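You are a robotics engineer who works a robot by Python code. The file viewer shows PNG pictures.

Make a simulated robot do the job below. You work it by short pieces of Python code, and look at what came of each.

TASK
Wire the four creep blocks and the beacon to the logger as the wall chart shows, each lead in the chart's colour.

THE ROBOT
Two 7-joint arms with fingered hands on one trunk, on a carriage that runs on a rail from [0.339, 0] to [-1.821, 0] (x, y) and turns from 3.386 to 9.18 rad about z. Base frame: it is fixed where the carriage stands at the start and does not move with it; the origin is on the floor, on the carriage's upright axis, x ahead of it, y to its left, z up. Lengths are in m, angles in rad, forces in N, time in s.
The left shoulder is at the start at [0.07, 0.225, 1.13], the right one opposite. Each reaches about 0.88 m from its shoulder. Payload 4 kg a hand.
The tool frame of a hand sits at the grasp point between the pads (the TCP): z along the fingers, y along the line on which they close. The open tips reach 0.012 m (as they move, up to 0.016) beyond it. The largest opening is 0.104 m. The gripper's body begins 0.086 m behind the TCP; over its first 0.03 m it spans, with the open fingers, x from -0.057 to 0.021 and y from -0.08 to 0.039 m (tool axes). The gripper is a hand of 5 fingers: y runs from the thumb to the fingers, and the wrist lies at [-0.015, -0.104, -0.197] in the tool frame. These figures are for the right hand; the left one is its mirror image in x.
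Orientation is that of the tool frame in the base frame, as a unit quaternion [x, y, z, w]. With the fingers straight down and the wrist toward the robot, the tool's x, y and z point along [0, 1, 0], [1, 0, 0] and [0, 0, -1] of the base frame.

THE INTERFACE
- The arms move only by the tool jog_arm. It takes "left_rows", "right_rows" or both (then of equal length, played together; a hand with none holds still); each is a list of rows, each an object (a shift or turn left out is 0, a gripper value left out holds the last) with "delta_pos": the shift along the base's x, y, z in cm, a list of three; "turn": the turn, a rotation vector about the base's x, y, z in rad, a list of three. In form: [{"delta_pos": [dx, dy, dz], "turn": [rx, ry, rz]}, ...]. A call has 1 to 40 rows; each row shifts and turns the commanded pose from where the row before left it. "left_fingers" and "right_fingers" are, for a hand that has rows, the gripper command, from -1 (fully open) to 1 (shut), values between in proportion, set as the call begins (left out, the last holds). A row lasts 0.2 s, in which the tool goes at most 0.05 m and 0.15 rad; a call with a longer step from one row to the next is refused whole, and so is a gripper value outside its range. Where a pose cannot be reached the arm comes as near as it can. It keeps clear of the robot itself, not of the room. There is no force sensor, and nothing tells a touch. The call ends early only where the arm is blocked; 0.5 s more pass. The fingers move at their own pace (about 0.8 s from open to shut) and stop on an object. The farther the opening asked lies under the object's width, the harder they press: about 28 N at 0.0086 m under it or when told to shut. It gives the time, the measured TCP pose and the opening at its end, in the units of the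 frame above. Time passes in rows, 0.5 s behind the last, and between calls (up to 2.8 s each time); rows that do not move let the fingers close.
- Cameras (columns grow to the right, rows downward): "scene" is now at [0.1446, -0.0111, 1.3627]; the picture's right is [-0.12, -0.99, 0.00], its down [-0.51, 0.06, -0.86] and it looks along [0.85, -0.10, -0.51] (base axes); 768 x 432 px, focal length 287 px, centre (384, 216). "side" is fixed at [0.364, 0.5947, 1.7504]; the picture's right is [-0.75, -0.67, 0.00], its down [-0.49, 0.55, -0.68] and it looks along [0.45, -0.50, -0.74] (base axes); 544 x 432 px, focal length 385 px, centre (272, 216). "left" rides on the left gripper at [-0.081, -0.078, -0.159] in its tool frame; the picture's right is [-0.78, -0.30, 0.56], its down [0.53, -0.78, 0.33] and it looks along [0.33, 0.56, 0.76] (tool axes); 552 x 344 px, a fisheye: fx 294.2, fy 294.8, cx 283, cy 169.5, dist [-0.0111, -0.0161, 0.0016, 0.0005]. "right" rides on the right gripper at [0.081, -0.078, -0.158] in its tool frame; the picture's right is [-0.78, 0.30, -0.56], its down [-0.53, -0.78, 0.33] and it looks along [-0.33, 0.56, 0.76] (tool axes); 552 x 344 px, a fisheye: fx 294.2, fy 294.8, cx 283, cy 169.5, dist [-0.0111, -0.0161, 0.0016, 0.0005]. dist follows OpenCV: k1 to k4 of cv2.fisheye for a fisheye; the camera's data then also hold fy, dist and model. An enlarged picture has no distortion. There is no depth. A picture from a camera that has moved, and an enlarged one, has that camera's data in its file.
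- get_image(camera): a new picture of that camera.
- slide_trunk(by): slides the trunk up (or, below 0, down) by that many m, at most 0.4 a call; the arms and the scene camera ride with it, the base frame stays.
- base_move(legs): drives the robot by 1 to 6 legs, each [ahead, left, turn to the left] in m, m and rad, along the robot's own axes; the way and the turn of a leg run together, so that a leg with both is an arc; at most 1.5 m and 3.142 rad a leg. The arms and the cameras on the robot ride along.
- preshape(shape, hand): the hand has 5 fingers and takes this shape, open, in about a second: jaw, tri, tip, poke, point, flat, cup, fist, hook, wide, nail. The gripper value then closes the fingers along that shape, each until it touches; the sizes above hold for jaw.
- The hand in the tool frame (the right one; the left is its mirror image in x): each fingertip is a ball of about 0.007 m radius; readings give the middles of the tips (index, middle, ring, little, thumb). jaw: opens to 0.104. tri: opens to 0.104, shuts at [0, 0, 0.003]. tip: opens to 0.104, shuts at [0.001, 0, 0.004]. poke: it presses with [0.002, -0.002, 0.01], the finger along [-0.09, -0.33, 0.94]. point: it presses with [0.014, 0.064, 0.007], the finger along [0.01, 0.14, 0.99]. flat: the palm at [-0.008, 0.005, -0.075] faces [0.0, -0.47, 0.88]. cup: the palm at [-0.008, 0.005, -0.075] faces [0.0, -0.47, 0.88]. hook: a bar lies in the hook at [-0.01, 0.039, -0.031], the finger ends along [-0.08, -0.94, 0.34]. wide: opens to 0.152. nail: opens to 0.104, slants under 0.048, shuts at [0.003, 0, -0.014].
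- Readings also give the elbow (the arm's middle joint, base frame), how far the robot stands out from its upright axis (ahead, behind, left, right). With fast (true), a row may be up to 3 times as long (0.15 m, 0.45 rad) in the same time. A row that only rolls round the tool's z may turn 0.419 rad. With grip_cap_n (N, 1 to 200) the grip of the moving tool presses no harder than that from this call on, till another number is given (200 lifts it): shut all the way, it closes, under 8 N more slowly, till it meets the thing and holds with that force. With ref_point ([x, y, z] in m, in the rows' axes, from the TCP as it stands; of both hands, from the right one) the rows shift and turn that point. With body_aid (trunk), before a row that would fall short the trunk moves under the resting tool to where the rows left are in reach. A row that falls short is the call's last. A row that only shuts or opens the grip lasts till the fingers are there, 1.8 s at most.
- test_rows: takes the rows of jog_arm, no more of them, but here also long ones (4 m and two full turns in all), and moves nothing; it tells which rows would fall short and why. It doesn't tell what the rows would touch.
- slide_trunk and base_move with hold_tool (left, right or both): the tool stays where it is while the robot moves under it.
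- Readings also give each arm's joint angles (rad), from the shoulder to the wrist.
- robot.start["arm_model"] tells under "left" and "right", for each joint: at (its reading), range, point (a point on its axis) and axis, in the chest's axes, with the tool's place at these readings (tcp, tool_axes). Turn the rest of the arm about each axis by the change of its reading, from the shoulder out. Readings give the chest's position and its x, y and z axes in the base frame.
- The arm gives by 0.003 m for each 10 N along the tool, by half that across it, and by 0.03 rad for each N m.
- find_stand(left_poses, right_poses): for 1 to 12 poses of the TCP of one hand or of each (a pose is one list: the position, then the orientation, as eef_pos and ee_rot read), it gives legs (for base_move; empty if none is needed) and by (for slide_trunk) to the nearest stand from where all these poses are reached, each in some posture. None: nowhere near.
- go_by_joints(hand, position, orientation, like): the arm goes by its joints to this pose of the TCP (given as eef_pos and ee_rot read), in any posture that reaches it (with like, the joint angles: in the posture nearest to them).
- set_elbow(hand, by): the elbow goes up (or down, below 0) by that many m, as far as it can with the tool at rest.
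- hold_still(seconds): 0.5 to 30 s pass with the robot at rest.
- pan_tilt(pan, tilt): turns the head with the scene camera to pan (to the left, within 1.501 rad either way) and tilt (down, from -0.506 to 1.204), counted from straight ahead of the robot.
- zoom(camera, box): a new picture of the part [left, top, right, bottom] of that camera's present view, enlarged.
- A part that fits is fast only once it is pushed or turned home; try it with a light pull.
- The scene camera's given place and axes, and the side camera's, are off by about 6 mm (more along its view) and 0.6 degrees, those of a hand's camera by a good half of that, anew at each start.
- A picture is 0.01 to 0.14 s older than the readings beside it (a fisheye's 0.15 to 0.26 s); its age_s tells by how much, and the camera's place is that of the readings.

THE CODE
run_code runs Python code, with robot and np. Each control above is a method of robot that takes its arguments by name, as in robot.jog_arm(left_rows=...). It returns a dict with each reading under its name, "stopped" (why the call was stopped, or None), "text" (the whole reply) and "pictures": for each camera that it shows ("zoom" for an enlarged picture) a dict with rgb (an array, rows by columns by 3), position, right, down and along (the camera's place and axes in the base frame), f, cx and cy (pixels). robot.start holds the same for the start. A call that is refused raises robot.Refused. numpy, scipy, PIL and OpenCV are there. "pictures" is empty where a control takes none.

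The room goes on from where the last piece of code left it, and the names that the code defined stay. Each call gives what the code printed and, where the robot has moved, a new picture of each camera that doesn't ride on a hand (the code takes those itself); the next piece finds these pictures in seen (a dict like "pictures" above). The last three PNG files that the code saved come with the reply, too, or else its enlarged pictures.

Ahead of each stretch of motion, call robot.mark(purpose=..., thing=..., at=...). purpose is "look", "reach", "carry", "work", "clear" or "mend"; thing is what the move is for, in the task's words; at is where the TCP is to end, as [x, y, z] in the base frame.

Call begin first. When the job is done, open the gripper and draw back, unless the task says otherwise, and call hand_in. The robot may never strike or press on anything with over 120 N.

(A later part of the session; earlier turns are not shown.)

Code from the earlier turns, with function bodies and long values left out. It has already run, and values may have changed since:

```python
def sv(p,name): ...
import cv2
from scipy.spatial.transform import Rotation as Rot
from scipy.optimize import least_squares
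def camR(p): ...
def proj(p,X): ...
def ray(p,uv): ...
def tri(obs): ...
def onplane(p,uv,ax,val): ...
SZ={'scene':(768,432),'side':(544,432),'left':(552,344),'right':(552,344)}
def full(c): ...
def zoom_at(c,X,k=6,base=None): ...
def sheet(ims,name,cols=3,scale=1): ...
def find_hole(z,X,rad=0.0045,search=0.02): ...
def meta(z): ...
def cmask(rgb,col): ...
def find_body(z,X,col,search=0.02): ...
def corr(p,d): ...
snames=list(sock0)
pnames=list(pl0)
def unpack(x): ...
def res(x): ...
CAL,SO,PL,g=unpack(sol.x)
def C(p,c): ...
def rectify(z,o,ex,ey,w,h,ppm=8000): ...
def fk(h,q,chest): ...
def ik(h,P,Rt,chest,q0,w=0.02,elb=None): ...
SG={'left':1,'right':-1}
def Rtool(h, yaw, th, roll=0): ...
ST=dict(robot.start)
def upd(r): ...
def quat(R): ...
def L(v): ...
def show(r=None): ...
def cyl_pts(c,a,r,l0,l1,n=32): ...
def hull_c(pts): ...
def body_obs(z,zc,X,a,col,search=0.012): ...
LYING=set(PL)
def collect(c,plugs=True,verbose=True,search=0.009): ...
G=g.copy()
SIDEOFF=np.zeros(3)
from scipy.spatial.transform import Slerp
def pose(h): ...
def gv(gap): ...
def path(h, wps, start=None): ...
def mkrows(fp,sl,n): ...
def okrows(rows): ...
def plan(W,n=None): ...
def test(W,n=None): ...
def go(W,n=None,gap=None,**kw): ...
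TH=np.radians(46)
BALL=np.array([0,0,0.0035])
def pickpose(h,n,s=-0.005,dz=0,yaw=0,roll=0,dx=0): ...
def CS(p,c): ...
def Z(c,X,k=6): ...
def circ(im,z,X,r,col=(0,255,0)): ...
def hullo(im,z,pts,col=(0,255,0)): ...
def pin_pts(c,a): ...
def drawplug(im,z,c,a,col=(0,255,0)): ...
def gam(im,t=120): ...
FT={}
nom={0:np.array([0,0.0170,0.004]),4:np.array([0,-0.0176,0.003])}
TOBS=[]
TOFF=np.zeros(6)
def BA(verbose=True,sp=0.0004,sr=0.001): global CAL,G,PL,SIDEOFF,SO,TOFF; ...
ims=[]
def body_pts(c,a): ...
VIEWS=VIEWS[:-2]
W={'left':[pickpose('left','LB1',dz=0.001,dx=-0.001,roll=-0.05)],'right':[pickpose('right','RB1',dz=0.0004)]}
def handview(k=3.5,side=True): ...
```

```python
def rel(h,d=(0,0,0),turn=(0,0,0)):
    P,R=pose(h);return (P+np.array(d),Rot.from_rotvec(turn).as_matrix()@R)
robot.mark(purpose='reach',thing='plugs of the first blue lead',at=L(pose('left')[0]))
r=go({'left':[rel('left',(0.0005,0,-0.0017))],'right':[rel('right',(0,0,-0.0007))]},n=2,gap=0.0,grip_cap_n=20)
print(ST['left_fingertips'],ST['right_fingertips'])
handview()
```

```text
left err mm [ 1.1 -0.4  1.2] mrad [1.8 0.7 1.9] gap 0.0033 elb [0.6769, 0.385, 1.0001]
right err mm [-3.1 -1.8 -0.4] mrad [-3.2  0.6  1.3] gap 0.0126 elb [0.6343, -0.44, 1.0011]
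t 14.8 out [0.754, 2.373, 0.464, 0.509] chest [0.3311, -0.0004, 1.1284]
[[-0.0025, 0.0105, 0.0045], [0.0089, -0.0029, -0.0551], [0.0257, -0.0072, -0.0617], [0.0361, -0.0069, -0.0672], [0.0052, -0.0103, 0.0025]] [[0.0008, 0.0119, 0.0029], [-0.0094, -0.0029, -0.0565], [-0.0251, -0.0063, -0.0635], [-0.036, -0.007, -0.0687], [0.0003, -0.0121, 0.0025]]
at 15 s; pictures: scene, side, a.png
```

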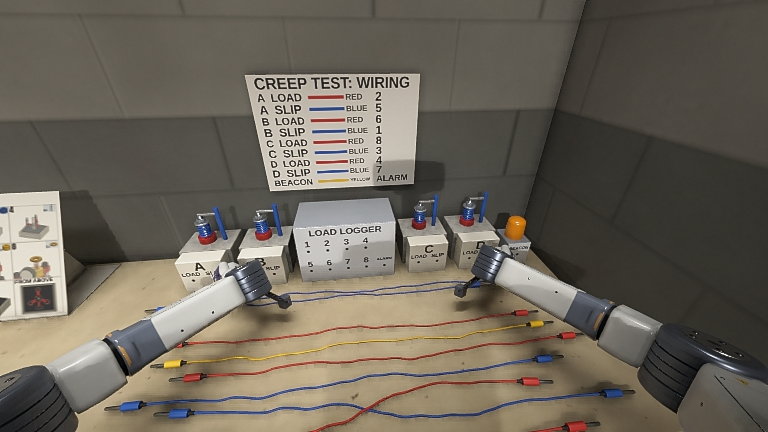

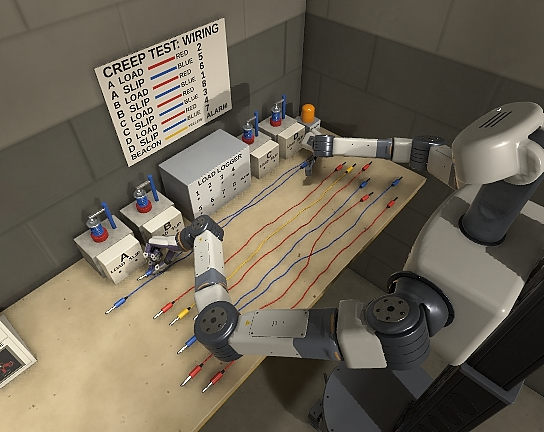

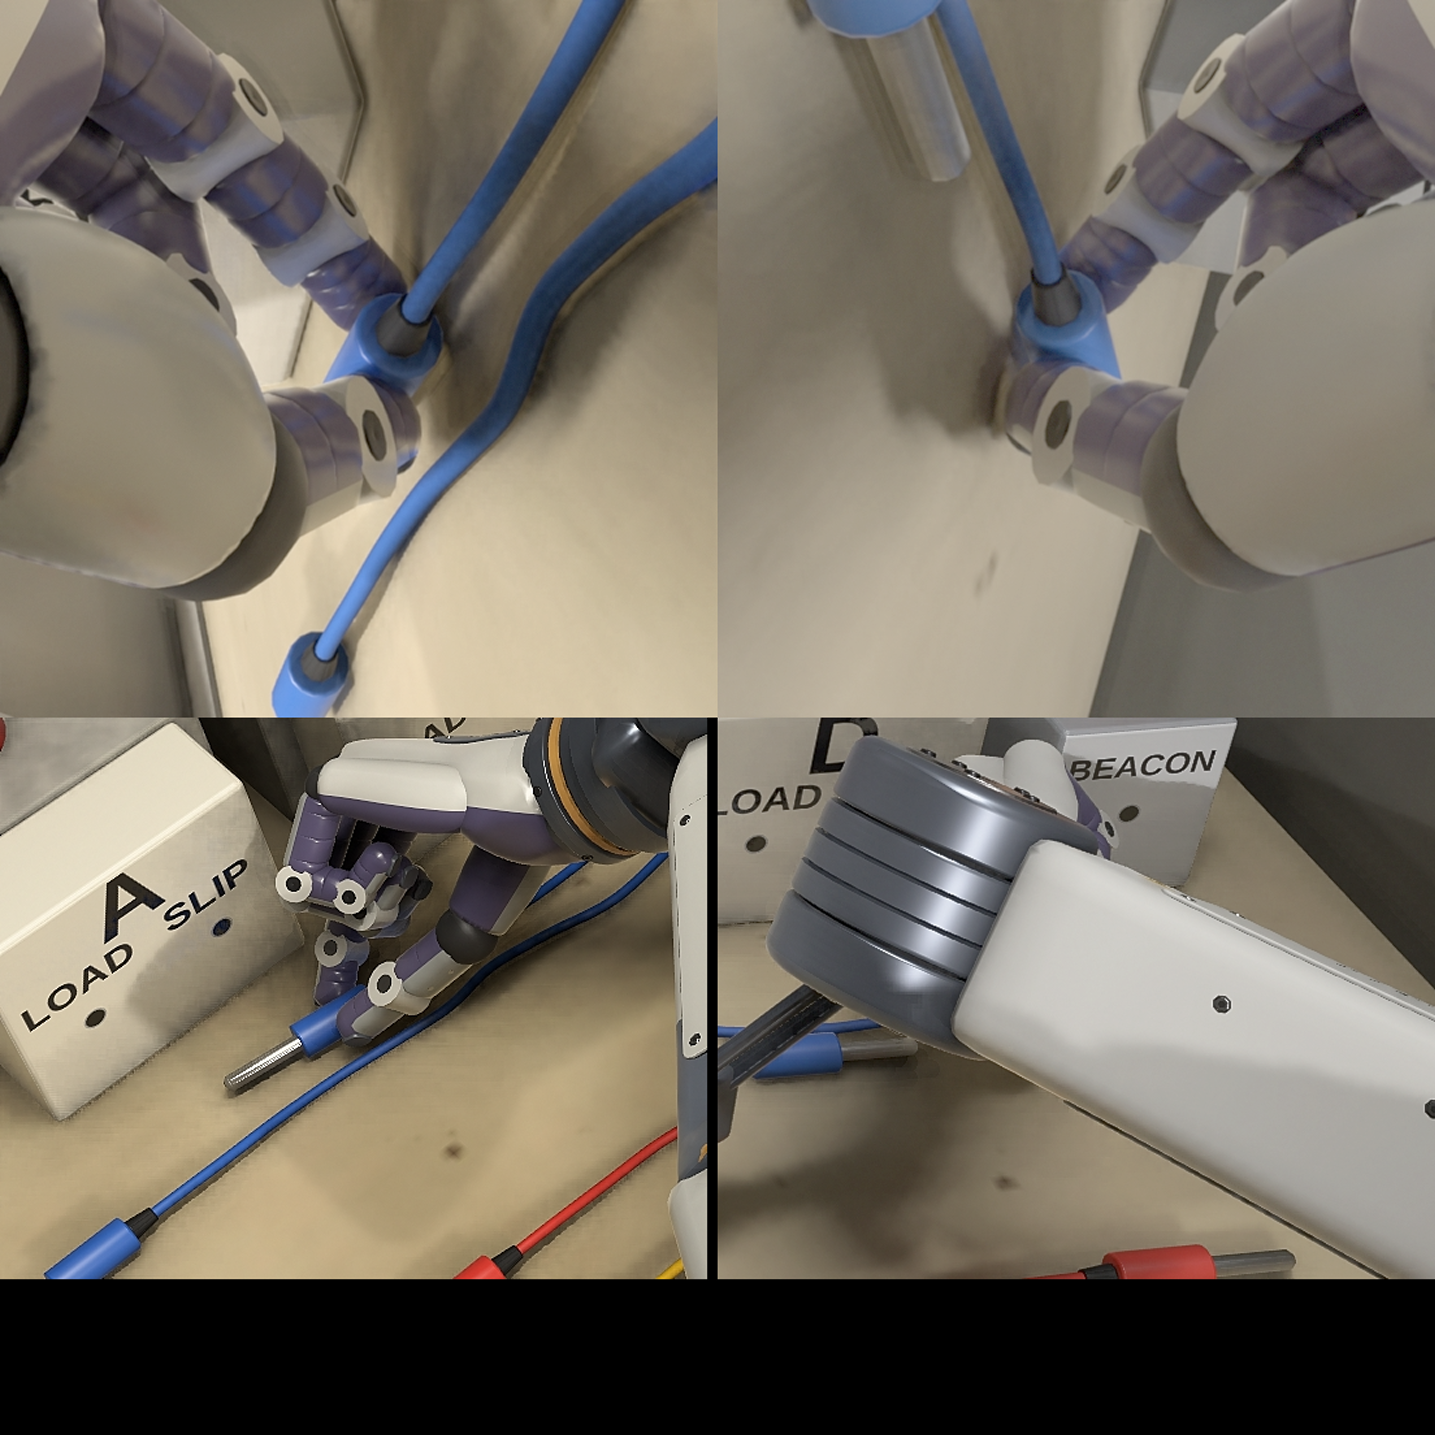

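```python
robot.mark(purpose='mend',thing='left plug of the first blue lead',at=L(pose('left')[0]-[0,0,0.002]))
r=go({'left':[rel('left',(0,0,-0.002))]},n=2,gap=0.019)
print(ST['left_fingertips'])
P,R=pose('left');i1=gam(Z('left',P,3.5)['rgb']);i2=gam(Z('side',P,6)['rgb'])
sheet([i1,i2],'a.png',2,1.4)
for h in ['left','right']:
    P,R=pose(h);p=full(h);print(h,R.T@(p['position']-P),(camR(p)@R).round(4).tolist(), fk(h,np.array(ST[h+'_joint angles']),np.zeros(3))[0]@np.array(ST['chest axes'])+ST['chest position']-P)
```

```text
left err mm [-0.2  0.8 -1.1] mrad [-1.8 -0.7 -1.9] gap 0.0199 elb [0.6741, 0.3853, 0.9999]
t 15.7 out [0.756, 2.373, 0.464, 0.509] chest [0.331, -0.0003, 1.1284]
[[-0.0012, 0.0166, 0.0043], [0.0094, -0.0034, -0.0517], [0.0253, -0.008, -0.0591], [0.0371, -0.0072, -0.0659], [0.0035, -0.0161, 0.0021]]
left [-0.08   -0.0784 -0.1582] [[-0.7745, -0.2946, 0.5598], [0.5348, -0.7776, 0.3306], [0.3379, 0.5554, 0.7598]] [ 0.0002  0.0009 -0.0003]
right [ 0.0816 -0.0759 -0.1592] [[-0.7755, 0.2968, -0.5573], [-0.535, -0.7775, 0.3304], [-0.3352, 0.5544, 0.7618]] [0.0021 0.0008 0.0005]
at 16 s; pictures: scene, side, a.png
```

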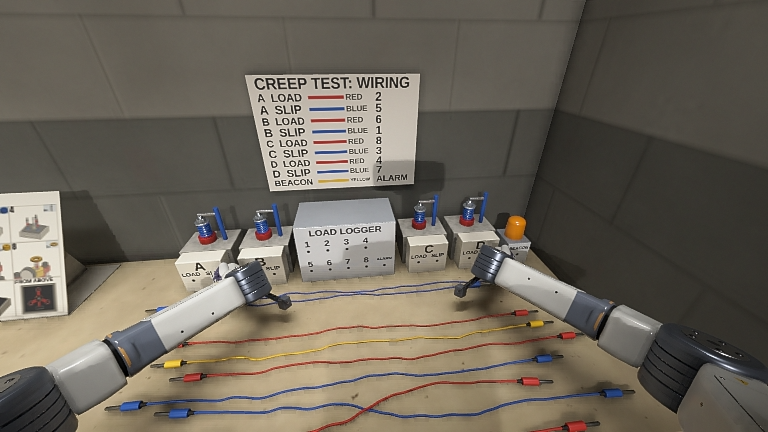

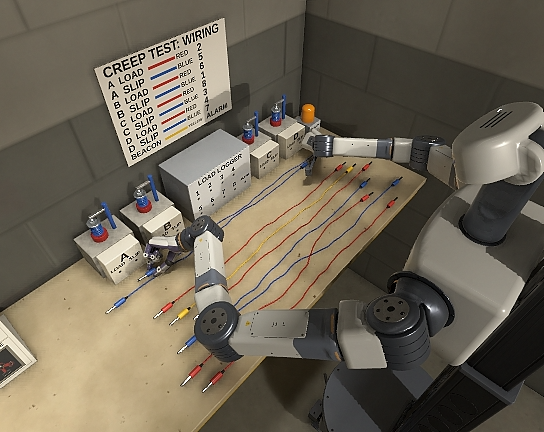

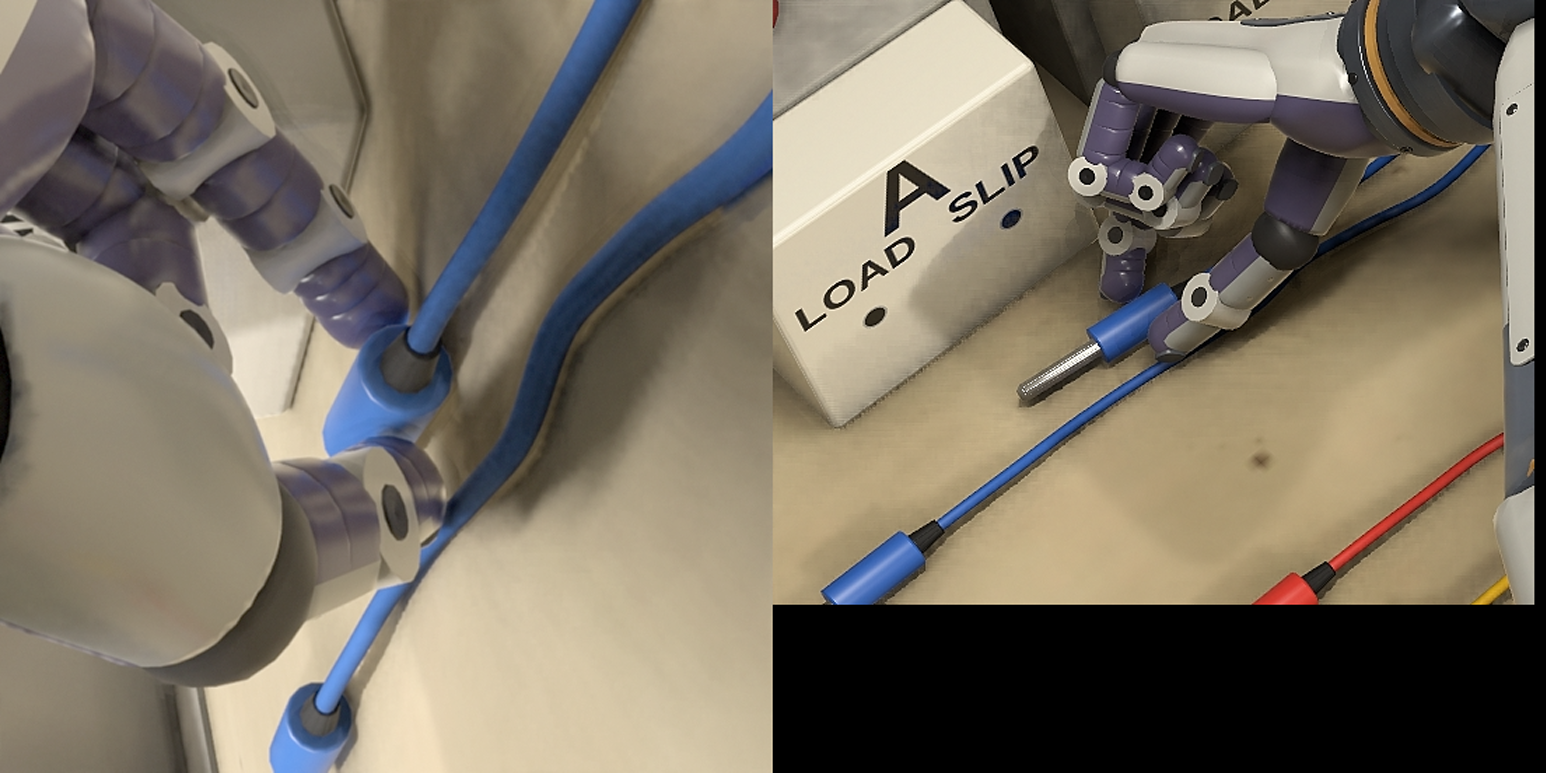

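```python
robot.mark(purpose='reach',thing='left plug of the first blue lead',at=L(pose('left')[0]))
r=go({'left':[rel('left')]},n=1,gap=0.0)
print(ST['left_fingertips'],ST['right_fingertips'],ST['right_finger_gap'])
handview()
```

```text
left err mm [1.2 0.1 1. ] mrad [ 3.1 -3.2  0.3] gap 0.004 elb [0.6753, 0.3836, 1.0018]
t 17.2 out [0.753, 2.373, 0.463, 0.509] chest [0.3296, -0.0014, 1.1292]
[[-0.0007, 0.0092, 0.0039], [0.0085, -0.0038, -0.0521], [0.0234, -0.0071, -0.0597], [0.0345, -0.0078, -0.0655], [0.0045, -0.0121, 0.0025]] [[0.0008, 0.0119, 0.0029], [-0.0091, -0.0015, -0.0592], [-0.0248, -0.0057, -0.0662], [-0.0368, -0.0056, -0.0706], [0.0003, -0.0121, 0.0025]] 0.0127
at 17 s; pictures: scene, side, a.png
```

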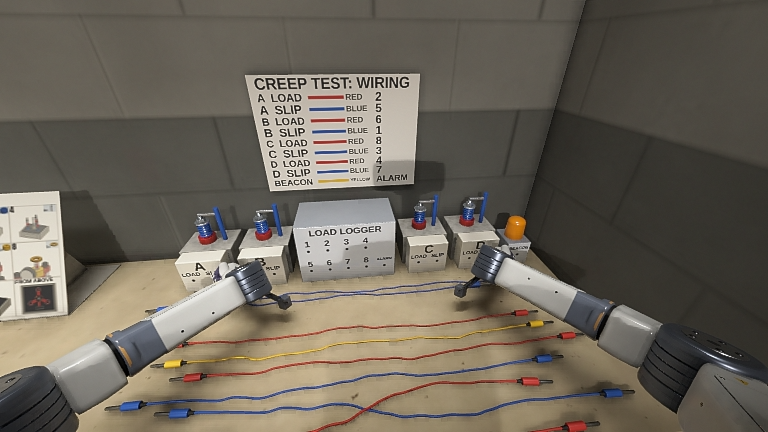

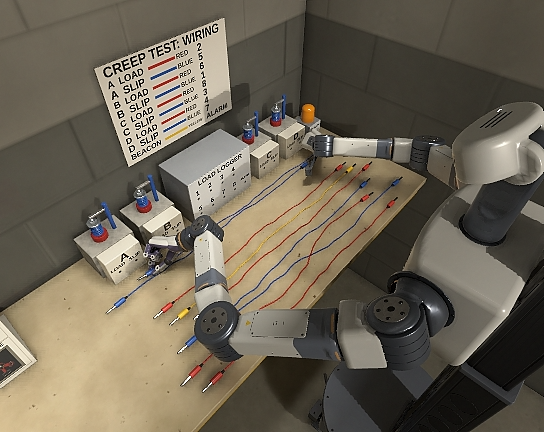

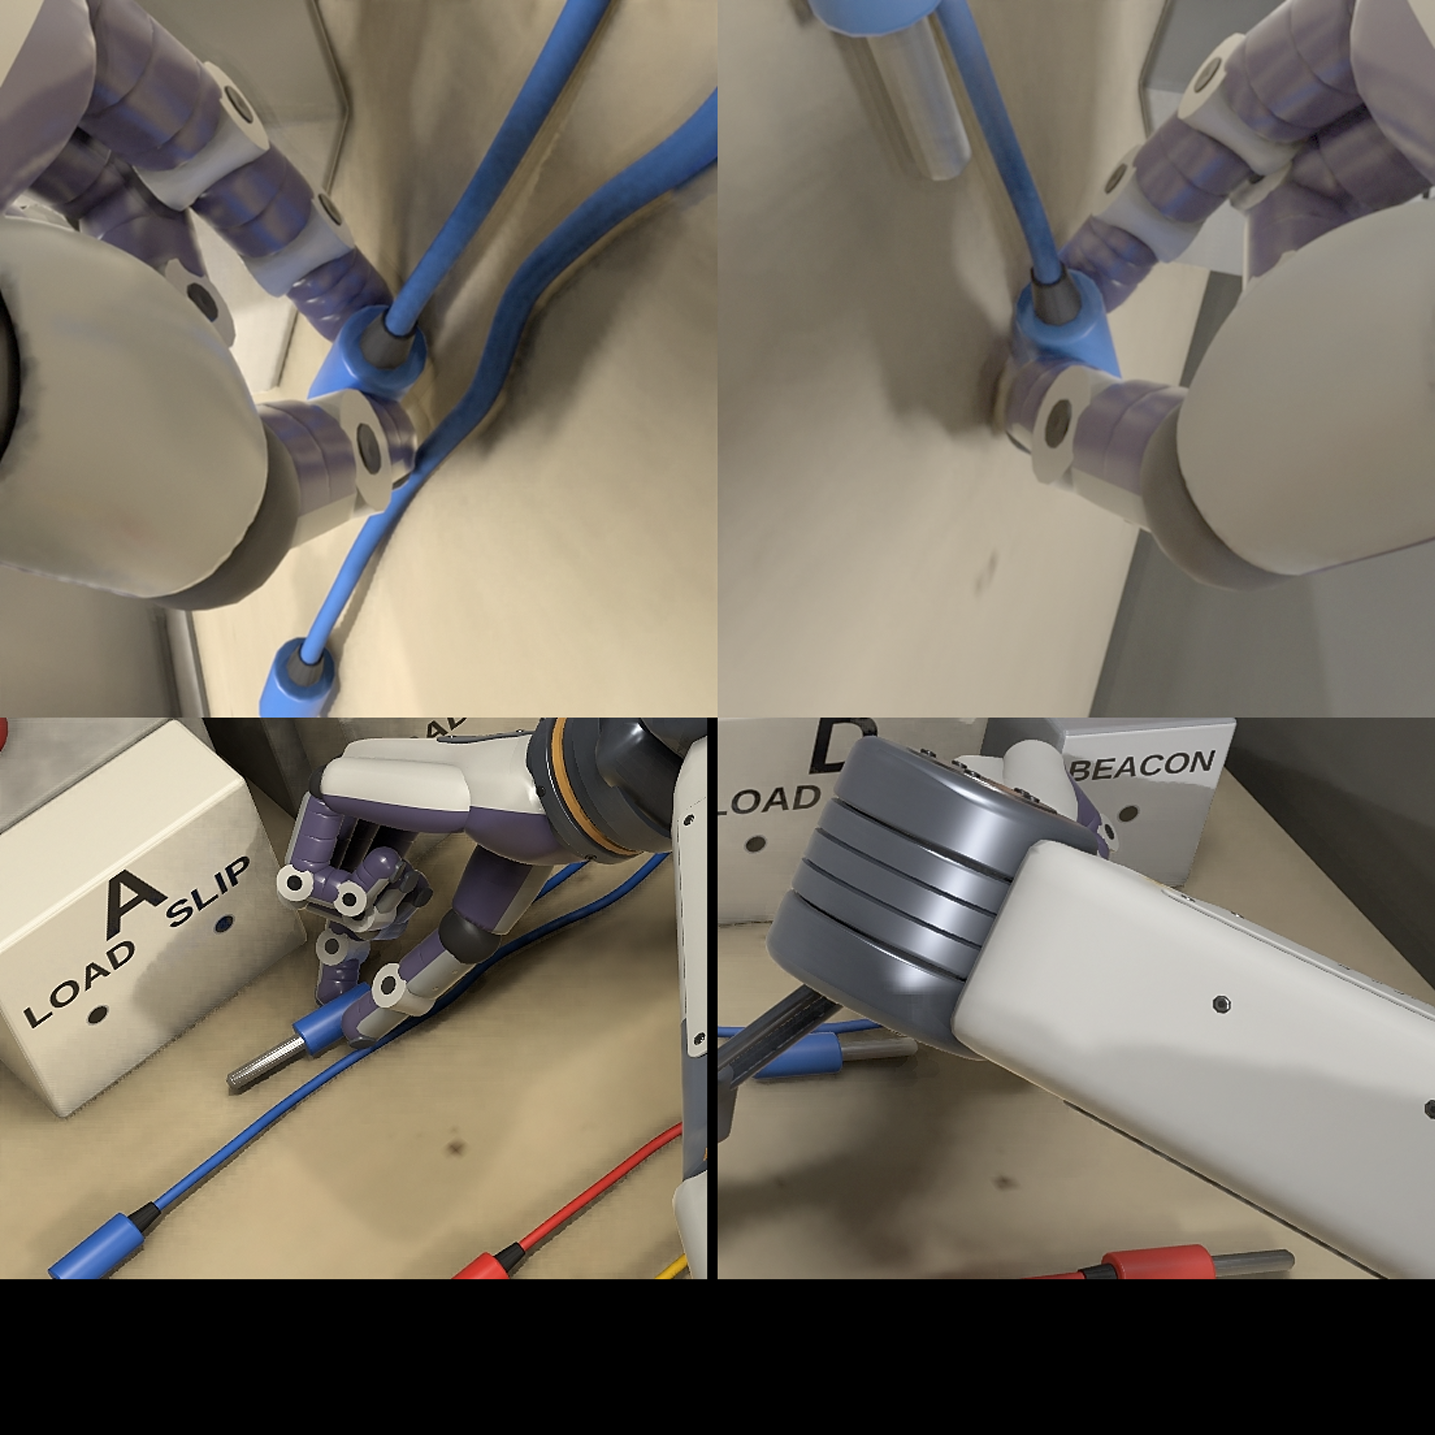

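```python
LYING-= {'LB1','RB1'}
W={'left':[rel('left',(-0.002,0,0.012))+(1,),rel('left',(-0.02,0,0.04))],'right':[rel('right',(0,0.002,0.012))+(1,),rel('right',(-0.01,0.02,0.04))]}
robot.mark(purpose='carry',thing='first blue lead',at=L(W['left'][-1][0]))
r=go(W,n=5)
print(ST['left_fingertips'],ST['right_fingertips'])
handview()
```

```text
left err mm [ 0.  -1.6 -2.2] mrad [-4.4  5.5 -2.4] gap 0.0049 elb [0.6688, 0.4076, 1.0187]
right err mm [2.  1.1 0. ] mrad [ 0.  -1.1 -2.6] gap 0.0119 elb [0.6351, -0.4408, 1.0094]
t 18.6 out [0.735, 2.373, 0.485, 0.517] chest [0.3323, -0.0003, 1.1285]
[[-0.0005, 0.0097, 0.0034], [0.0081, -0.0023, -0.0587], [0.0244, -0.0037, -0.0649], [0.0369, -0.0057, -0.0714], [0.0045, -0.0121, 0.0025]] [[0.0008, 0.0119, 0.0029], [-0.0091, -0.0015, -0.0592], [-0.0252, -0.004, -0.0663], [-0.0368, -0.0056, -0.0706], [0.0017, -0.0122, 0.0028]]
at 19 s; pictures: scene, side, a.png
```

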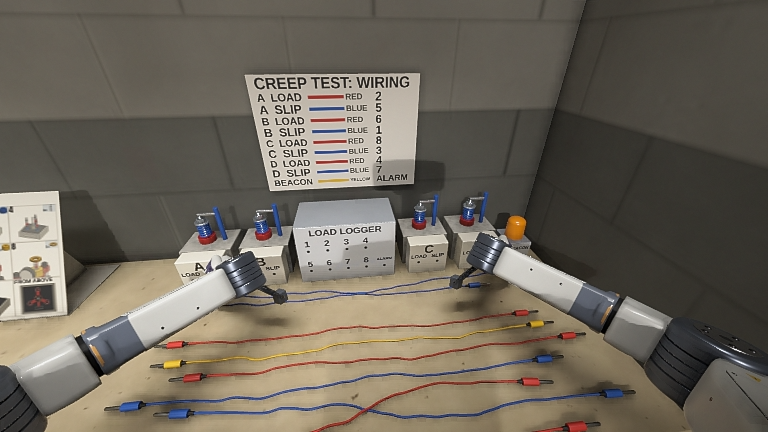

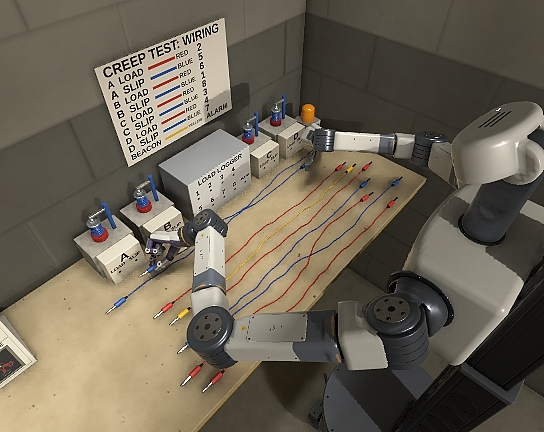

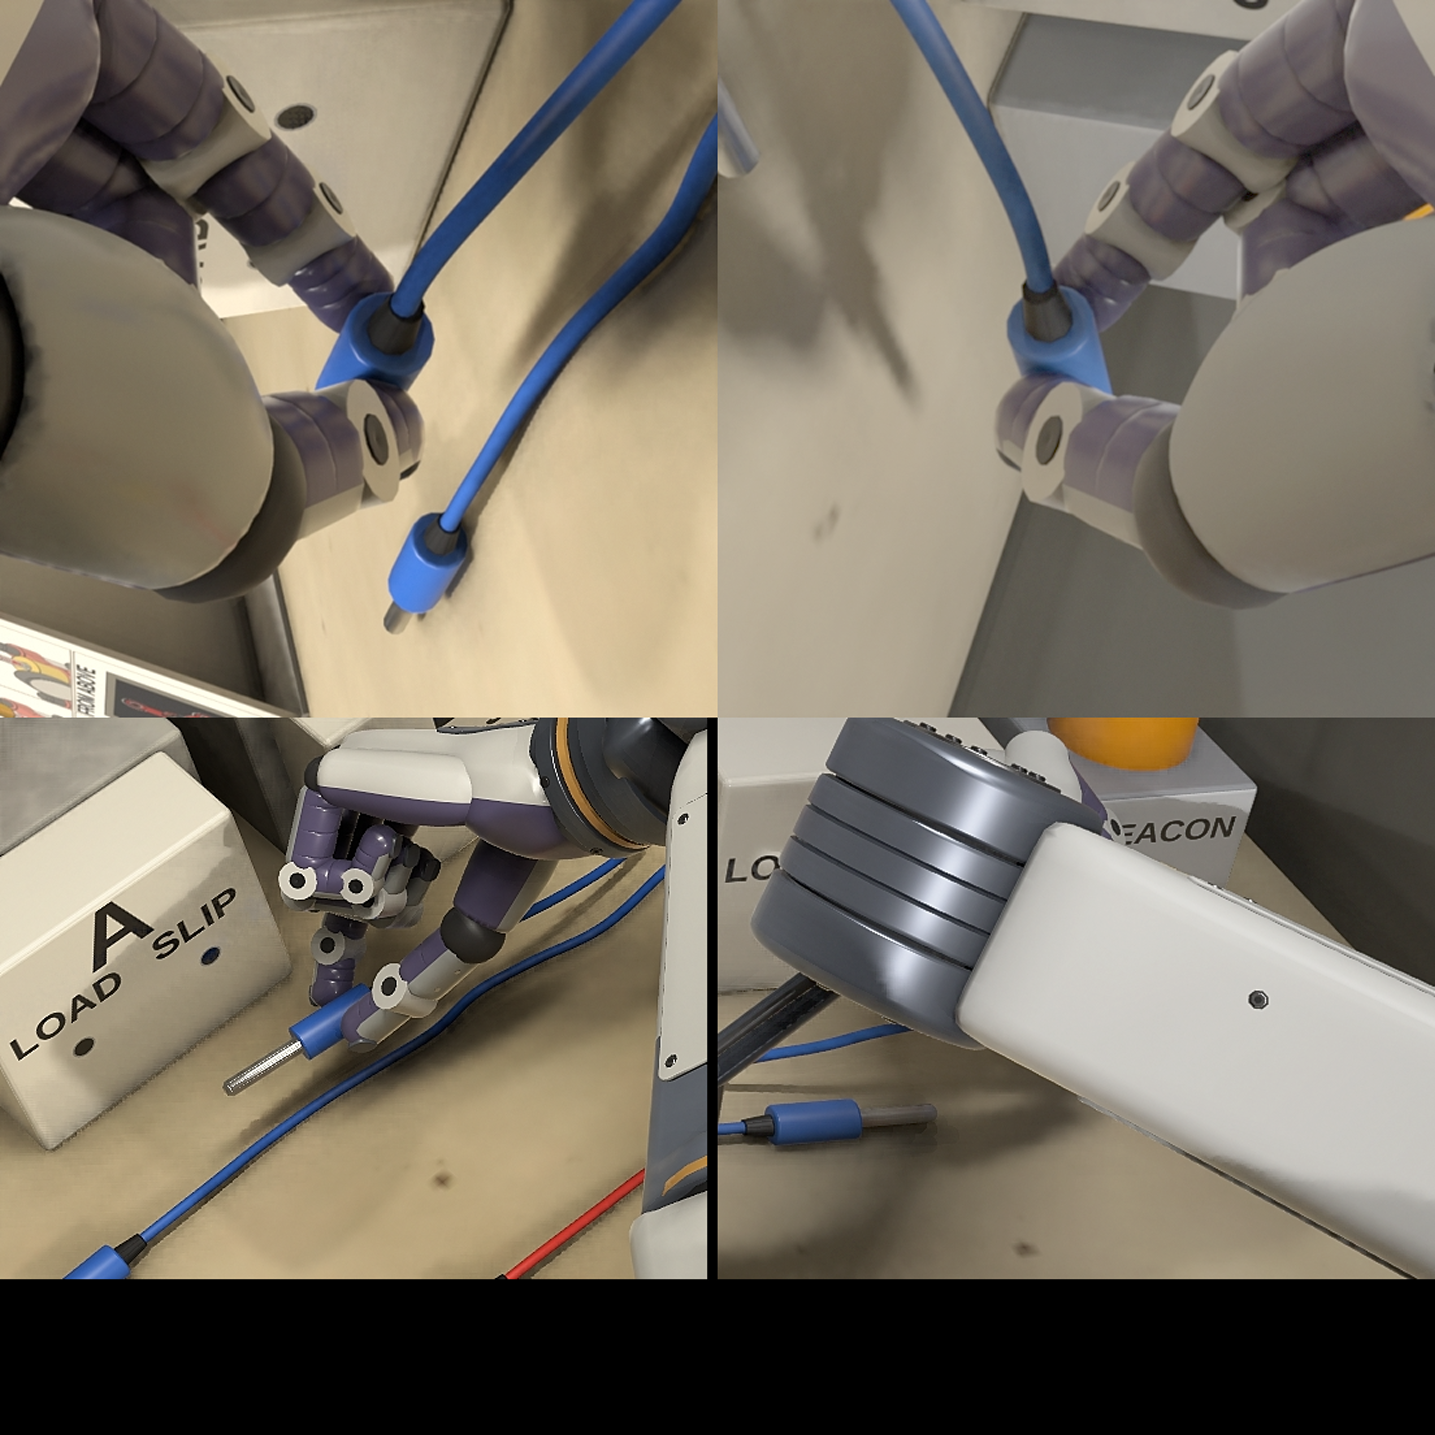

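```python
GR={}
def nomgrasp(h,s=-0.005):
    a=np.array([SG[h]*np.cos(TH),0,np.sin(TH)]);return BALL-a*s,a
for h in SG: GR[h]=nomgrasp(h)
def align(a,b):
    v=np.cross(a,b);n=np.linalg.norm(v)
    return np.eye(3) if n<1e-9 else Rot.from_rotvec(v/n*np.arctan2(n,a@b)).as_matrix()
TIP=0.0445;AX=np.array([1.,0,0])
def inspose(h,sock,off,roll=0.0):
    c,a=GR[h];R=Rtool(h,0,TH,roll);R=align(R@a,AX)@R
    return SO[sock]-AX*(off+TIP)-R@c,R
def midpose(h,P,R1,f):
    R0=pose(h)[1];return (np.array(P,float),Slerp([0,1],Rot.from_matrix([R0,R1]))(f).as_matrix())
eL=inspose('left','AS',0.02,0.1);eR=inspose('right','5',0.02,0.0)
W={'left':[midpose('left',[1.005,0.35,0.855],eL[1],0.5),eL],'right':[midpose('right',[0.995,-0.16,0.87],eR[1],0.5),eR]}
test(W)
robot.mark(purpose='carry',thing='first blue lead to A SLIP and logger 5',at=L(eL[0]))
r=go(W,n=16)
print(ST['left_fingertips'],ST['right_fingertips'],ST['left_joint angles'],ST['right_joint angles'])
sheet([gam(full('left')['rgb']),gam(full('right')['rgb'])],'a.png',2,1.4)
def plugworld(h):
    P,R=pose(h);c,a=GR[h];return P+R@c,R@a
ims=[]
for h in SG:
    c,a=plugworld(h)
    for cam in ['scene','side',[k for k in SG if k!=h][0]]:
        z=Z(cam,c+a*0.03,6)
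        if z is None: ims.append(np.zeros((432,500,3),np.uint8));continue
        im=gam(z['rgb']);H,Wd=im.shape[:2];ims.append(im[H//2-216:H//2+216,Wd//2-250:Wd//2+250])
sheet(ims,'b.png',3)
```

```text
every row is in reach
left fingertips at the last pose, as now bent (base frame): [[1.019, 0.348, 0.837], [0.98, 0.355, 0.888], [0.987, 0.356, 0.905], [0.991, 0.355, 0.917], [1.021, 0.37, 0.843]]
right fingertips at the last pose, as now bent (base frame): [[1.019, 0.122, 0.839], [0.982, 0.108, 0.89], [0.988, 0.106, 0.906], [0.993, 0.104, 0.918], [1.019, 0.098, 0.839]]
left err mm [-0.0311  0.5838 -0.5441] mrad [-4.6 -2.   5.6] gap 0.0044 elb [0.5793, 0.509, 1.0694]
right err mm [ 1.342  -0.6597 -0.0216] mrad [-7.1 -0.1  1.3] gap 0.0107 elb [0.7233, -0.2652, 1.026]
t 22.5 out [0.703, 2.373, 0.577, 0.329] chest [0.3322, -0.0002, 1.1282]
[[-0.0021, 0.0108, 0.004], [0.0081, -0.0023, -0.0587], [0.0244, -0.0037, -0.0649], [0.0369, -0.0057, -0.0714], [0.0051, -0.0108, 0.0031]] [[0.0005, 0.0105, 0.0033], [-0.0091, -0.0015, -0.0592], [-0.0252, -0.004, -0.0663], [-0.0368, -0.0056, -0.0706], [0.0003, -0.0119, 0.0031]] [1.236, 1.059, -1.463, 1.316, 2.159, -0.613, -2.046] [1.257, 0.166, -1.511, 1.248, 0.845, -0.562, -0.525]
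at 23 s; pictures: scene, side, a.png, b.png
```

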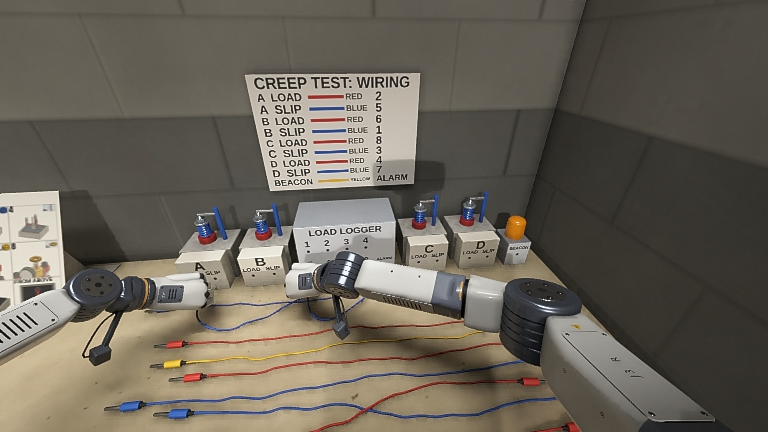

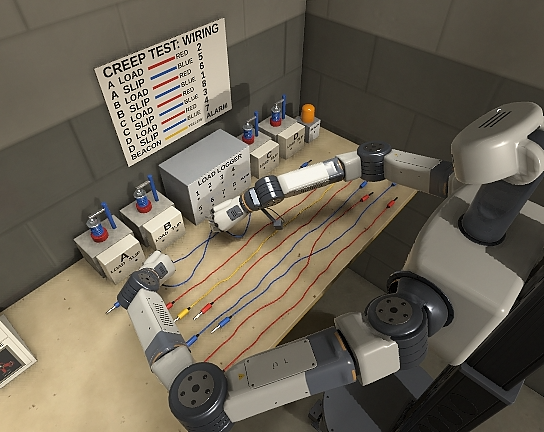

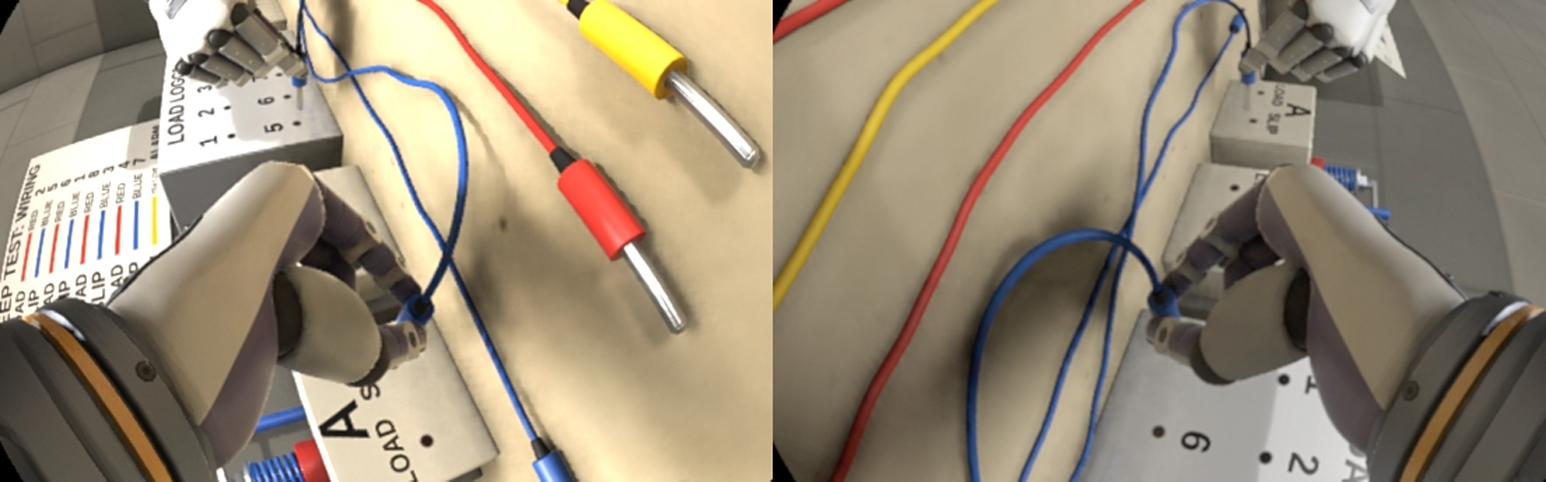

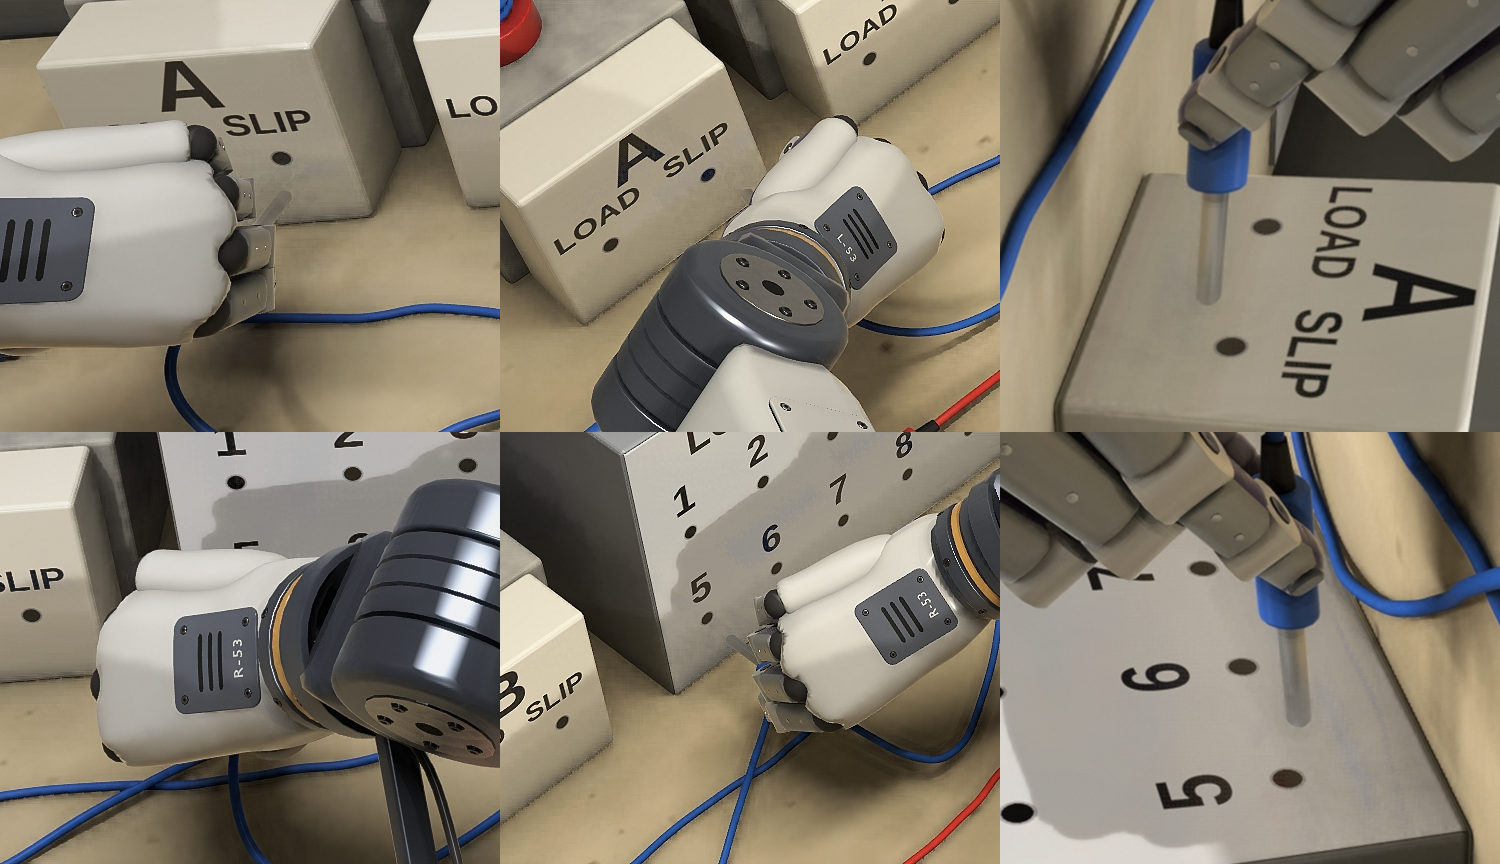

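```python
PARTS={'body':[(-0.015,0.0061),(-0.0143,0.0068),(0.0143,0.0068),(0.015,0.0061)],'pin':[(0.015,0.0032),(0.0425,0.0032),(0.0447,0.0016)],'boot':[(-0.025,0.0027),(-0.015,0.0038)]}
def frame(a):
    e1=np.cross([0,0,1.],a);e1/=np.linalg.norm(e1);return np.stack([a,e1,np.cross(a,e1)])
_t=np.linspace(0,2*np.pi,48,endpoint=False)
LOC={k:np.concatenate([np.stack([np.full(48,s),r*np.cos(_t),r*np.sin(_t)],1) for s,r in v]) for k,v in PARTS.items()}
def sil(z,c,a,part,step=4):
    loc=LOC[part];uv=proj(z,c+loc@frame(a));idx=cv2.convexHull(uv.astype(np.float32),returnPoints=False)[:,0];cen=uv[idx].mean(0)
    out=[];ns=[];acc=0
    for i,j in zip(idx,np.roll(idx,-1)):
        d=uv[j]-uv[i];l=np.linalg.norm(d)
        if l<1e-6: continue
        n=np.array([d[1],-d[0]])/l
        if n@(uv[i]-cen)<0:n=-n
        while acc<l: out.append(loc[i]+(loc[j]-loc[i])*acc/l);ns.append(n);acc+=step
        acc-=l
    return np.array(out),np.array(ns),uv[idx]
def colprob(rgb,col):
    f=rgb.astype(np.float32)+6;R_,G_,B_=f[...,0],f[...,1],f[...,2]
    if col=='B': v=(B_-R_)/(B_+R_)/0.40
    elif col=='R': v=((R_-G_)/(R_+G_)-0.06)/0.45
    else: v=((R_-B_)/(R_+B_)-0.2)/0.42
    return np.clip(v,0,1)
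def samp(img,pts):
    return cv2.remap(img,(pts[...,0]-0.5).astype(np.float32),(pts[...,1]-0.5).astype(np.float32),cv2.INTER_LINEAR,borderMode=cv2.BORDER_REPLICATE)
def inside(hull,pts,m=0): 
    h=hull.astype(np.float32);return np.array([cv2.pointPolygonTest(h,(float(p[0]),float(p[1])),True)>-m for p in pts])
def matches(V,c,a,col,rng,usepin):
    z=V['z'];k=z['f']/np.linalg.norm(c-z['position']);F=frame(a);M=[]
    if 'cp' not in V:
        V['cp']=cv2.GaussianBlur(colprob(z['rgb'],col),(0,0),0.7);V['lg']=cv2.GaussianBlur(np.log(z['rgb'].astype(np.float32)+10),(0,0),0.9)
    ts=np.arange(-rng*k-3,rng*k+3.01,0.5);st=max(2.5,0.0008*k)
    loc,ns,hb=sil(z,c,a,'body',st);uv=proj(z,c+loc@F);_,_,hp=sil(z,c,a,'pin');_,_,hq=sil(z,c,a,'boot')
    H,Wd=z['rgb'].shape[:2]
    if V.get('body',True):
        pts=uv[:,None]+ns[:,None]*ts[None,:,None];pr=samp(V['cp'],pts);lg=samp(V['lg'],pts)
        gr=np.zeros(pr.shape);gr[:,4:-4]=np.linalg.norm(np.exp(lg[:,6:-2])-np.exp(lg[:,2:-6]),axis=2)
        ex=inside(hq,uv,0.001*k)|inside(hp,uv,0.0003*k)
        for i in range(len(uv)):
            if ex[i] or not(3<uv[i,0]<Wd-3 and 3<uv[i,1]<H-3): continue
            cr=np.nonzero((pr[i,:-1]>=0.5)&(pr[i,1:]<0.5))[0];cr=cr[(cr>=6)&(cr<len(ts)-7)]
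            cr=[j for j in cr if pr[i,j-6]>0.65 and pr[i,j+6]<0.35]
            if not cr: continue
            j=min(cr,key=lambda j:abs(ts[j]));t=ts[j]+0.5*(pr[i,j]-0.5)/(pr[i,j]-pr[i,j+1])
            M.append((loc[i],ns[i],uv[i]+ns[i]*t,1/(0.00025*k+0.3),0))
    if usepin and V.get('pin'):
        loc,ns,_=sil(z,c,a,'pin',st);uv=proj(z,c+loc@F);ok=(loc[:,0]>=V['pin'])&~inside(hb,uv,0.0012*k)
        r2=min(rng,0.0014);ts=np.arange(-r2*k-1,r2*k+1.01,0.5)
        tg=np.stack([-ns[:,1],ns[:,0]],1);pts=uv[:,None]+ns[:,None]*ts[None,:,None]
        lg=sum(samp(V['lg'],pts+tg[:,None]*o) for o in(-1.5,0,1.5))/3
        gr=np.linalg.norm(lg[:,4:]-lg[:,:-4],axis=2)*np.exp(-0.5*(ts[2:-2]/(r2*k*1.2))**2)
        for i in np.nonzero(ok)[0]:
            j=gr[i].argmax()
            if gr[i,j]<0.025 or j in(0,gr.shape[1]-1): continue
            y0,y1,y2=gr[i,j-1:j+2];t=ts[j+2]+0.25*(y0-y2)/(y0-2*y1+y2-1e-9)
            M.append((loc[i],ns[i],uv[i]+ns[i]*t,1/(0.0003*k+0.4),1))
    return M
def ca(x): return x[:3],np.array([np.cos(x[3])*np.cos(x[4]),np.sin(x[3])*np.cos(x[4]),np.sin(x[4])])
def fitplug(Vs,c0,a0,col,picks=(),sp=0.003,sa=0.15,sched=(0.003,0.003,0.002,0.0015,0.0012,0.001,0.0008,0.0008),init=None):
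    x0=np.array([*c0,np.arctan2(a0[1],a0[0]),np.arcsin(a0[2])]);nv=len(Vs);x=np.concatenate([x0,np.zeros(2*nv)])
    if init is not None: x[:5]=[*init[0],np.arctan2(init[1][1],init[1][0]),np.arcsin(init[1][2])]
    def shifted(V,e):
        z=dict(V['z0']);k=z['f']/np.linalg.norm(c0-z['position']);z['cx']=z['cx']+e[0]*k;z['cy']=z['cy']+e[1]*k;return z
    for V in Vs: V.setdefault('z0',V['z'])
    for it,rng in enumerate(([None] if picks else [])+list(sched)):
        c,a=ca(x);Ms=[]
        for i,V in enumerate(Vs):
            V['z']=shifted(V,x[5+2*i:7+2*i]);M=matches(V,c,a,col,rng,it>=3 or bool(picks) or init is not None) if rng else []
            V['M']=M;Ms.append([np.array(m) for m in zip(*M)] if M else None)
        def f(x):
            c,a=ca(x);F=frame(a);r=[(x[:3]-x0[:3])/sp,(x[3:5]-x0[3:5])/sa]
            for i,(V,M) in enumerate(zip(Vs,Ms)):
                e=x[5+2*i:7+2*i];r.append(e/V.get('sd',0.0004));z=shifted(V,e)
                if M is not None:
                    rr=((proj(z,c+M[0]@F)-M[2])*M[1]).sum(1)*M[3];r.append(0.6*np.sign(rr)*np.sqrt(np.log1p(rr**2)))
                for j,s,uv in picks:
                    if j==i: r.append((proj(z,c+a*s)[0]-uv)/(0.0004*z['f']/np.linalg.norm(c-z['position'])))
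            return np.concatenate(r)
        s=least_squares(f,x,x_scale=np.array([1e-3]*3+[0.02]*2+[1e-3]*(2*nv)));x=s.x
    cov=np.linalg.inv(s.jac.T@s.jac)[:5,:5];c,a=ca(x)
    J=np.zeros((3,5));J[:,:3]=np.eye(3);J[:,3]=TIP*np.array([-a[1],a[0],0]);J[:,4]=[0,0,TIP]
    for i,V in enumerate(Vs): V['z']=shifted(V,x[5+2*i:7+2*i])
    return c,a,np.sqrt(np.diag(J@cov@J.T)),np.sqrt(np.diag(cov))[3:],x[5:]
def overlay(V,c,a,size=400,span=0.085,extra=None):
    z=V['z'];k=z['f']/np.linalg.norm(c-z['position']);sc=size/(span*k);u,v=proj(z,c+a*(0.018 if V.get('pin') else 0))[0]
    A=np.array([[sc,0,size/2-sc*(u-0.5)-0.5],[0,sc,size/2-sc*(v-0.5)-0.5]]);im=gam(cv2.warpAffine(z['rgb'],A,(size,size),flags=cv2.INTER_CUBIC),135)
    T=lambda p:((np.atleast_2d(p)-[u,v])*sc+size/2-0.5)
    V['T']=(u,v,sc,size)
    for part in PARTS:
        hh=T(sil(z,c,a,part)[2]);ov=im.copy();cv2.polylines(ov,[(hh*16).astype(np.int32)],True,(0,255,0),1,cv2.LINE_AA,4);im=cv2.addWeighted(ov,0.55,im,0.45,0)
    for m in V.get('M',[]): p=T(m[2])[0];cv2.circle(im,(int(round(p[0])),int(round(p[1]))),0,(255,0,255) if m[4] else (255,255,0),-1)
    if extra is not None:
        for X in extra: p=T(proj(z,X))[0];cv2.drawMarker(im,(int(round(p[0])),int(round(p[1]))),(255,60,60),cv2.MARKER_CROSS,7,1)
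    cv2.putText(im,V['cam'],(3,14),0,0.5,(255,255,255),1)
    return im
def refine_view(c,obs):
    # pose of this picture from the sockets and lying plugs it shows
    if not obs: return np.zeros(6)
    A={**SO,**PL};s0=np.array([0.0008]*3+[0.002]*3) if c in SG else (np.array([0.0005]*3+[0.001]*3) if c=='scene' else np.array([0.0002]*3+[0.0003]*3))
    zs=[CS(o[1],c) for o in obs]
    def f(e):
        rr=np.concatenate([(proj(corr(z,e),A[o[0]])[0]-o[2])/(o[3]+0.0001*z['f']/np.linalg.norm(A[o[0]]-z['position'])) for z,o in zip(zs,obs)])
        return np.concatenate([np.sign(rr)*np.sqrt(8*(np.sqrt(1+rr**2/4)-1)),e/s0])
    return least_squares(f,np.zeros(6),x_scale=0.001).x
OTH={'left':'right','right':'left'}
def survey(cams=('scene','side','left','right'),keep=True,plugs=True):
    global E
    E={}
    for c in cams:
        n0=len(VIEWS);obs=collect(c,plugs=plugs and c!='side',search=0.005);E[c]=obs
        if not keep or c=='side': del VIEWS[n0:]
def views(h,c,a,pin):
    Vs=[]
    for cam in [h,OTH[h],'scene','side']:
        if cam!=h and cam not in pin: continue
        z=Z(cam,c+a*(0.018 if cam!=h else 0),4 if cam==h else (6 if cam not in SG or np.linalg.norm(pose(cam)[0]-c)>0.17 else 4.5))
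        if z is None: continue
        z=corr(z,refine_view(cam,E.get(cam)));Vs.append(dict(cam=cam,z=z,pin=pin.get(cam),body=cam in SG,sd=0.0004 if E.get(cam) else 0.001))
    return Vs
LYING-={'LB2','RB2'}
survey();BA(2,0.0008,0.002)
FIT={}
def fit(h,sock,col,pin,**kw):
    c,a=plugworld(h);Vs=views(h,c,a,pin);c,a,sd,sa,e=fitplug(Vs,c,a,col,**kw);FIT[h]=(c,a,Vs,sock,col)
    print(h,sock,'tip-socket mm',np.round((c+a*TIP-SO[sock])*1000,1),'sd',np.round(sd*1000,1),'yaw,pitch deg',np.round(np.degrees([np.arctan2(a[1],a[0]),np.arcsin(a[2])]),1),np.round(np.degrees(sa),1),'shifts',np.round(e*1000,1))
    return [overlay(V,c,a,500,0.045 if V['cam']==h else 0.085,[SO[sock]]) for V in Vs]
ims=fit('left','AS','B',{'right':0.017,'scene':0.03})+fit('right','5','B',{'left':0.017,'side':0.033})
sheet(ims,'a.png',3)
```

```text
scene AS 0.7; BL 0.7; BS 0.7; 1 0.6; 2 0.5; 3 0.5; 4 0.4; CL 0.2; CS 0.2; DL 0.2; DS 0.1; BE 0.2; LR1 1.0(0.96); LY 1.1(0.97); LR2 1.7(0.96); LB3 1.3(0.93); LB4 1.4(0.93); RR3 0.9(0.99)
side AL 0.6; AS 0.6; BL 0.6; BS 0.7; 1 0.9; 2 0.9; 3 1.0; 4 0.9; 5 0.7; 6 0.8; 7 0.9; 8 0.9; AM 1.1; CL 1.2; CS 1.2; DL 1.6; DS 1.4; BE 1.7
left AL 1.8; 1 2.2; 2 2.5; 5 2.3; 6 2.6; 7 3.0; LR1 3.0(1.02)
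right AL 3.3; AS 2.8; BL 2.2; 1 1.2; 2 1.0; 6 0.7
cost 63.7 587 G [1.0898 0.001  0.8394 0.9044 0.8081] sd [0.0006 0.0011 0.0007 0.0006 0.0007] stand [-0.0002  0.0011 -0.0021] sock sd [0.0006 0.0004 0.0007]
scene [-0.0017  0.0013 -0.0048 -0.0051 -0.0021 -0.0001]
side [ 0.0031  0.0018  0.0054  0.0002 -0.0031 -0.    ]
left [-0.003   0.0007 -0.0039 -0.002   0.0054  0.0044]
right [-0.0018  0.002  -0.0091 -0.0059  0.0035 -0.0036]
[[-0.5, -0.1], [-0.1, 0.5], [0.2, -0.5], [-0.2, 0.3], [0.7, 0.6], [0.1, -1.7]] [-0.     -0.0001  0.0002  0.0005  0.0005  0.0014]
scene 0 18 0.16 [-0.1 -0.  -0.3 -0.2 -0.4 -0.5]
side 0 18 0.23 [ 0. -0.  0. -0. -0.  0.]
left 0 9 0.36 [ 0.3 -0.4  0.3 -0.7 -1.8 -0.8]
right 0 6 0.31 [ 0.   0.2  0.2  1.   0.5 -1.1]
scene 0 26 0.42 [-0.2 -0.6 -0.2  0.3 -0.5 -0.4]
side 0 29 0.53 [-0.  0. -0.  0.  0.  0.]
right 0 5 1.15 [-0.1  0.1 -0.1 -4.7 -1.   2.5]
scene 1 30 0.37 [ 0.   0.3  0.  -0.2  0.3  0.5]
left 1 15 0.8 [ 0.3 -0.  -1.8  0.   1.1  0.3]
right 1 7 0.44 [ 0.3  0.2 -1.   0.2  0.8 -1.3]
left 1 2 0.1 [ 0.2  0.   0.4 -0.4 -0.2 -0.1]
right 1 3 0.24 [-0.2 -0.2  0.1 -0.   0.1 -0.3]
scene 1 18 0.26 [ 0.2  0.4  0.4 -0.3  0.4  0.3]
left 1 7 0.14 [-0.5  0.   1.1 -0.1  1.5  2. ]
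right 1 6 0.16 [-0.3  0.2  0.5  2.   0.6 -0.8]
left AS tip-socket mm [-17.9  -7.1  -5.1] sd [0.4 0.4 0.3] yaw,pitch deg [-8.3 -2.2] [0.6 0.2] shifts [ 0.2 -0.   0.2 -0.   0.1  0. ]
right 5 tip-socket mm [-16.2   0.2  -4. ] sd [0.4 0.5 0.4] yaw,pitch deg [-0.5 -1.9] [0.6 0.3] shifts [ 0.  -0.1  0.   0.1  0.1 -0. ]
at 23 s; pictures: a.png
```

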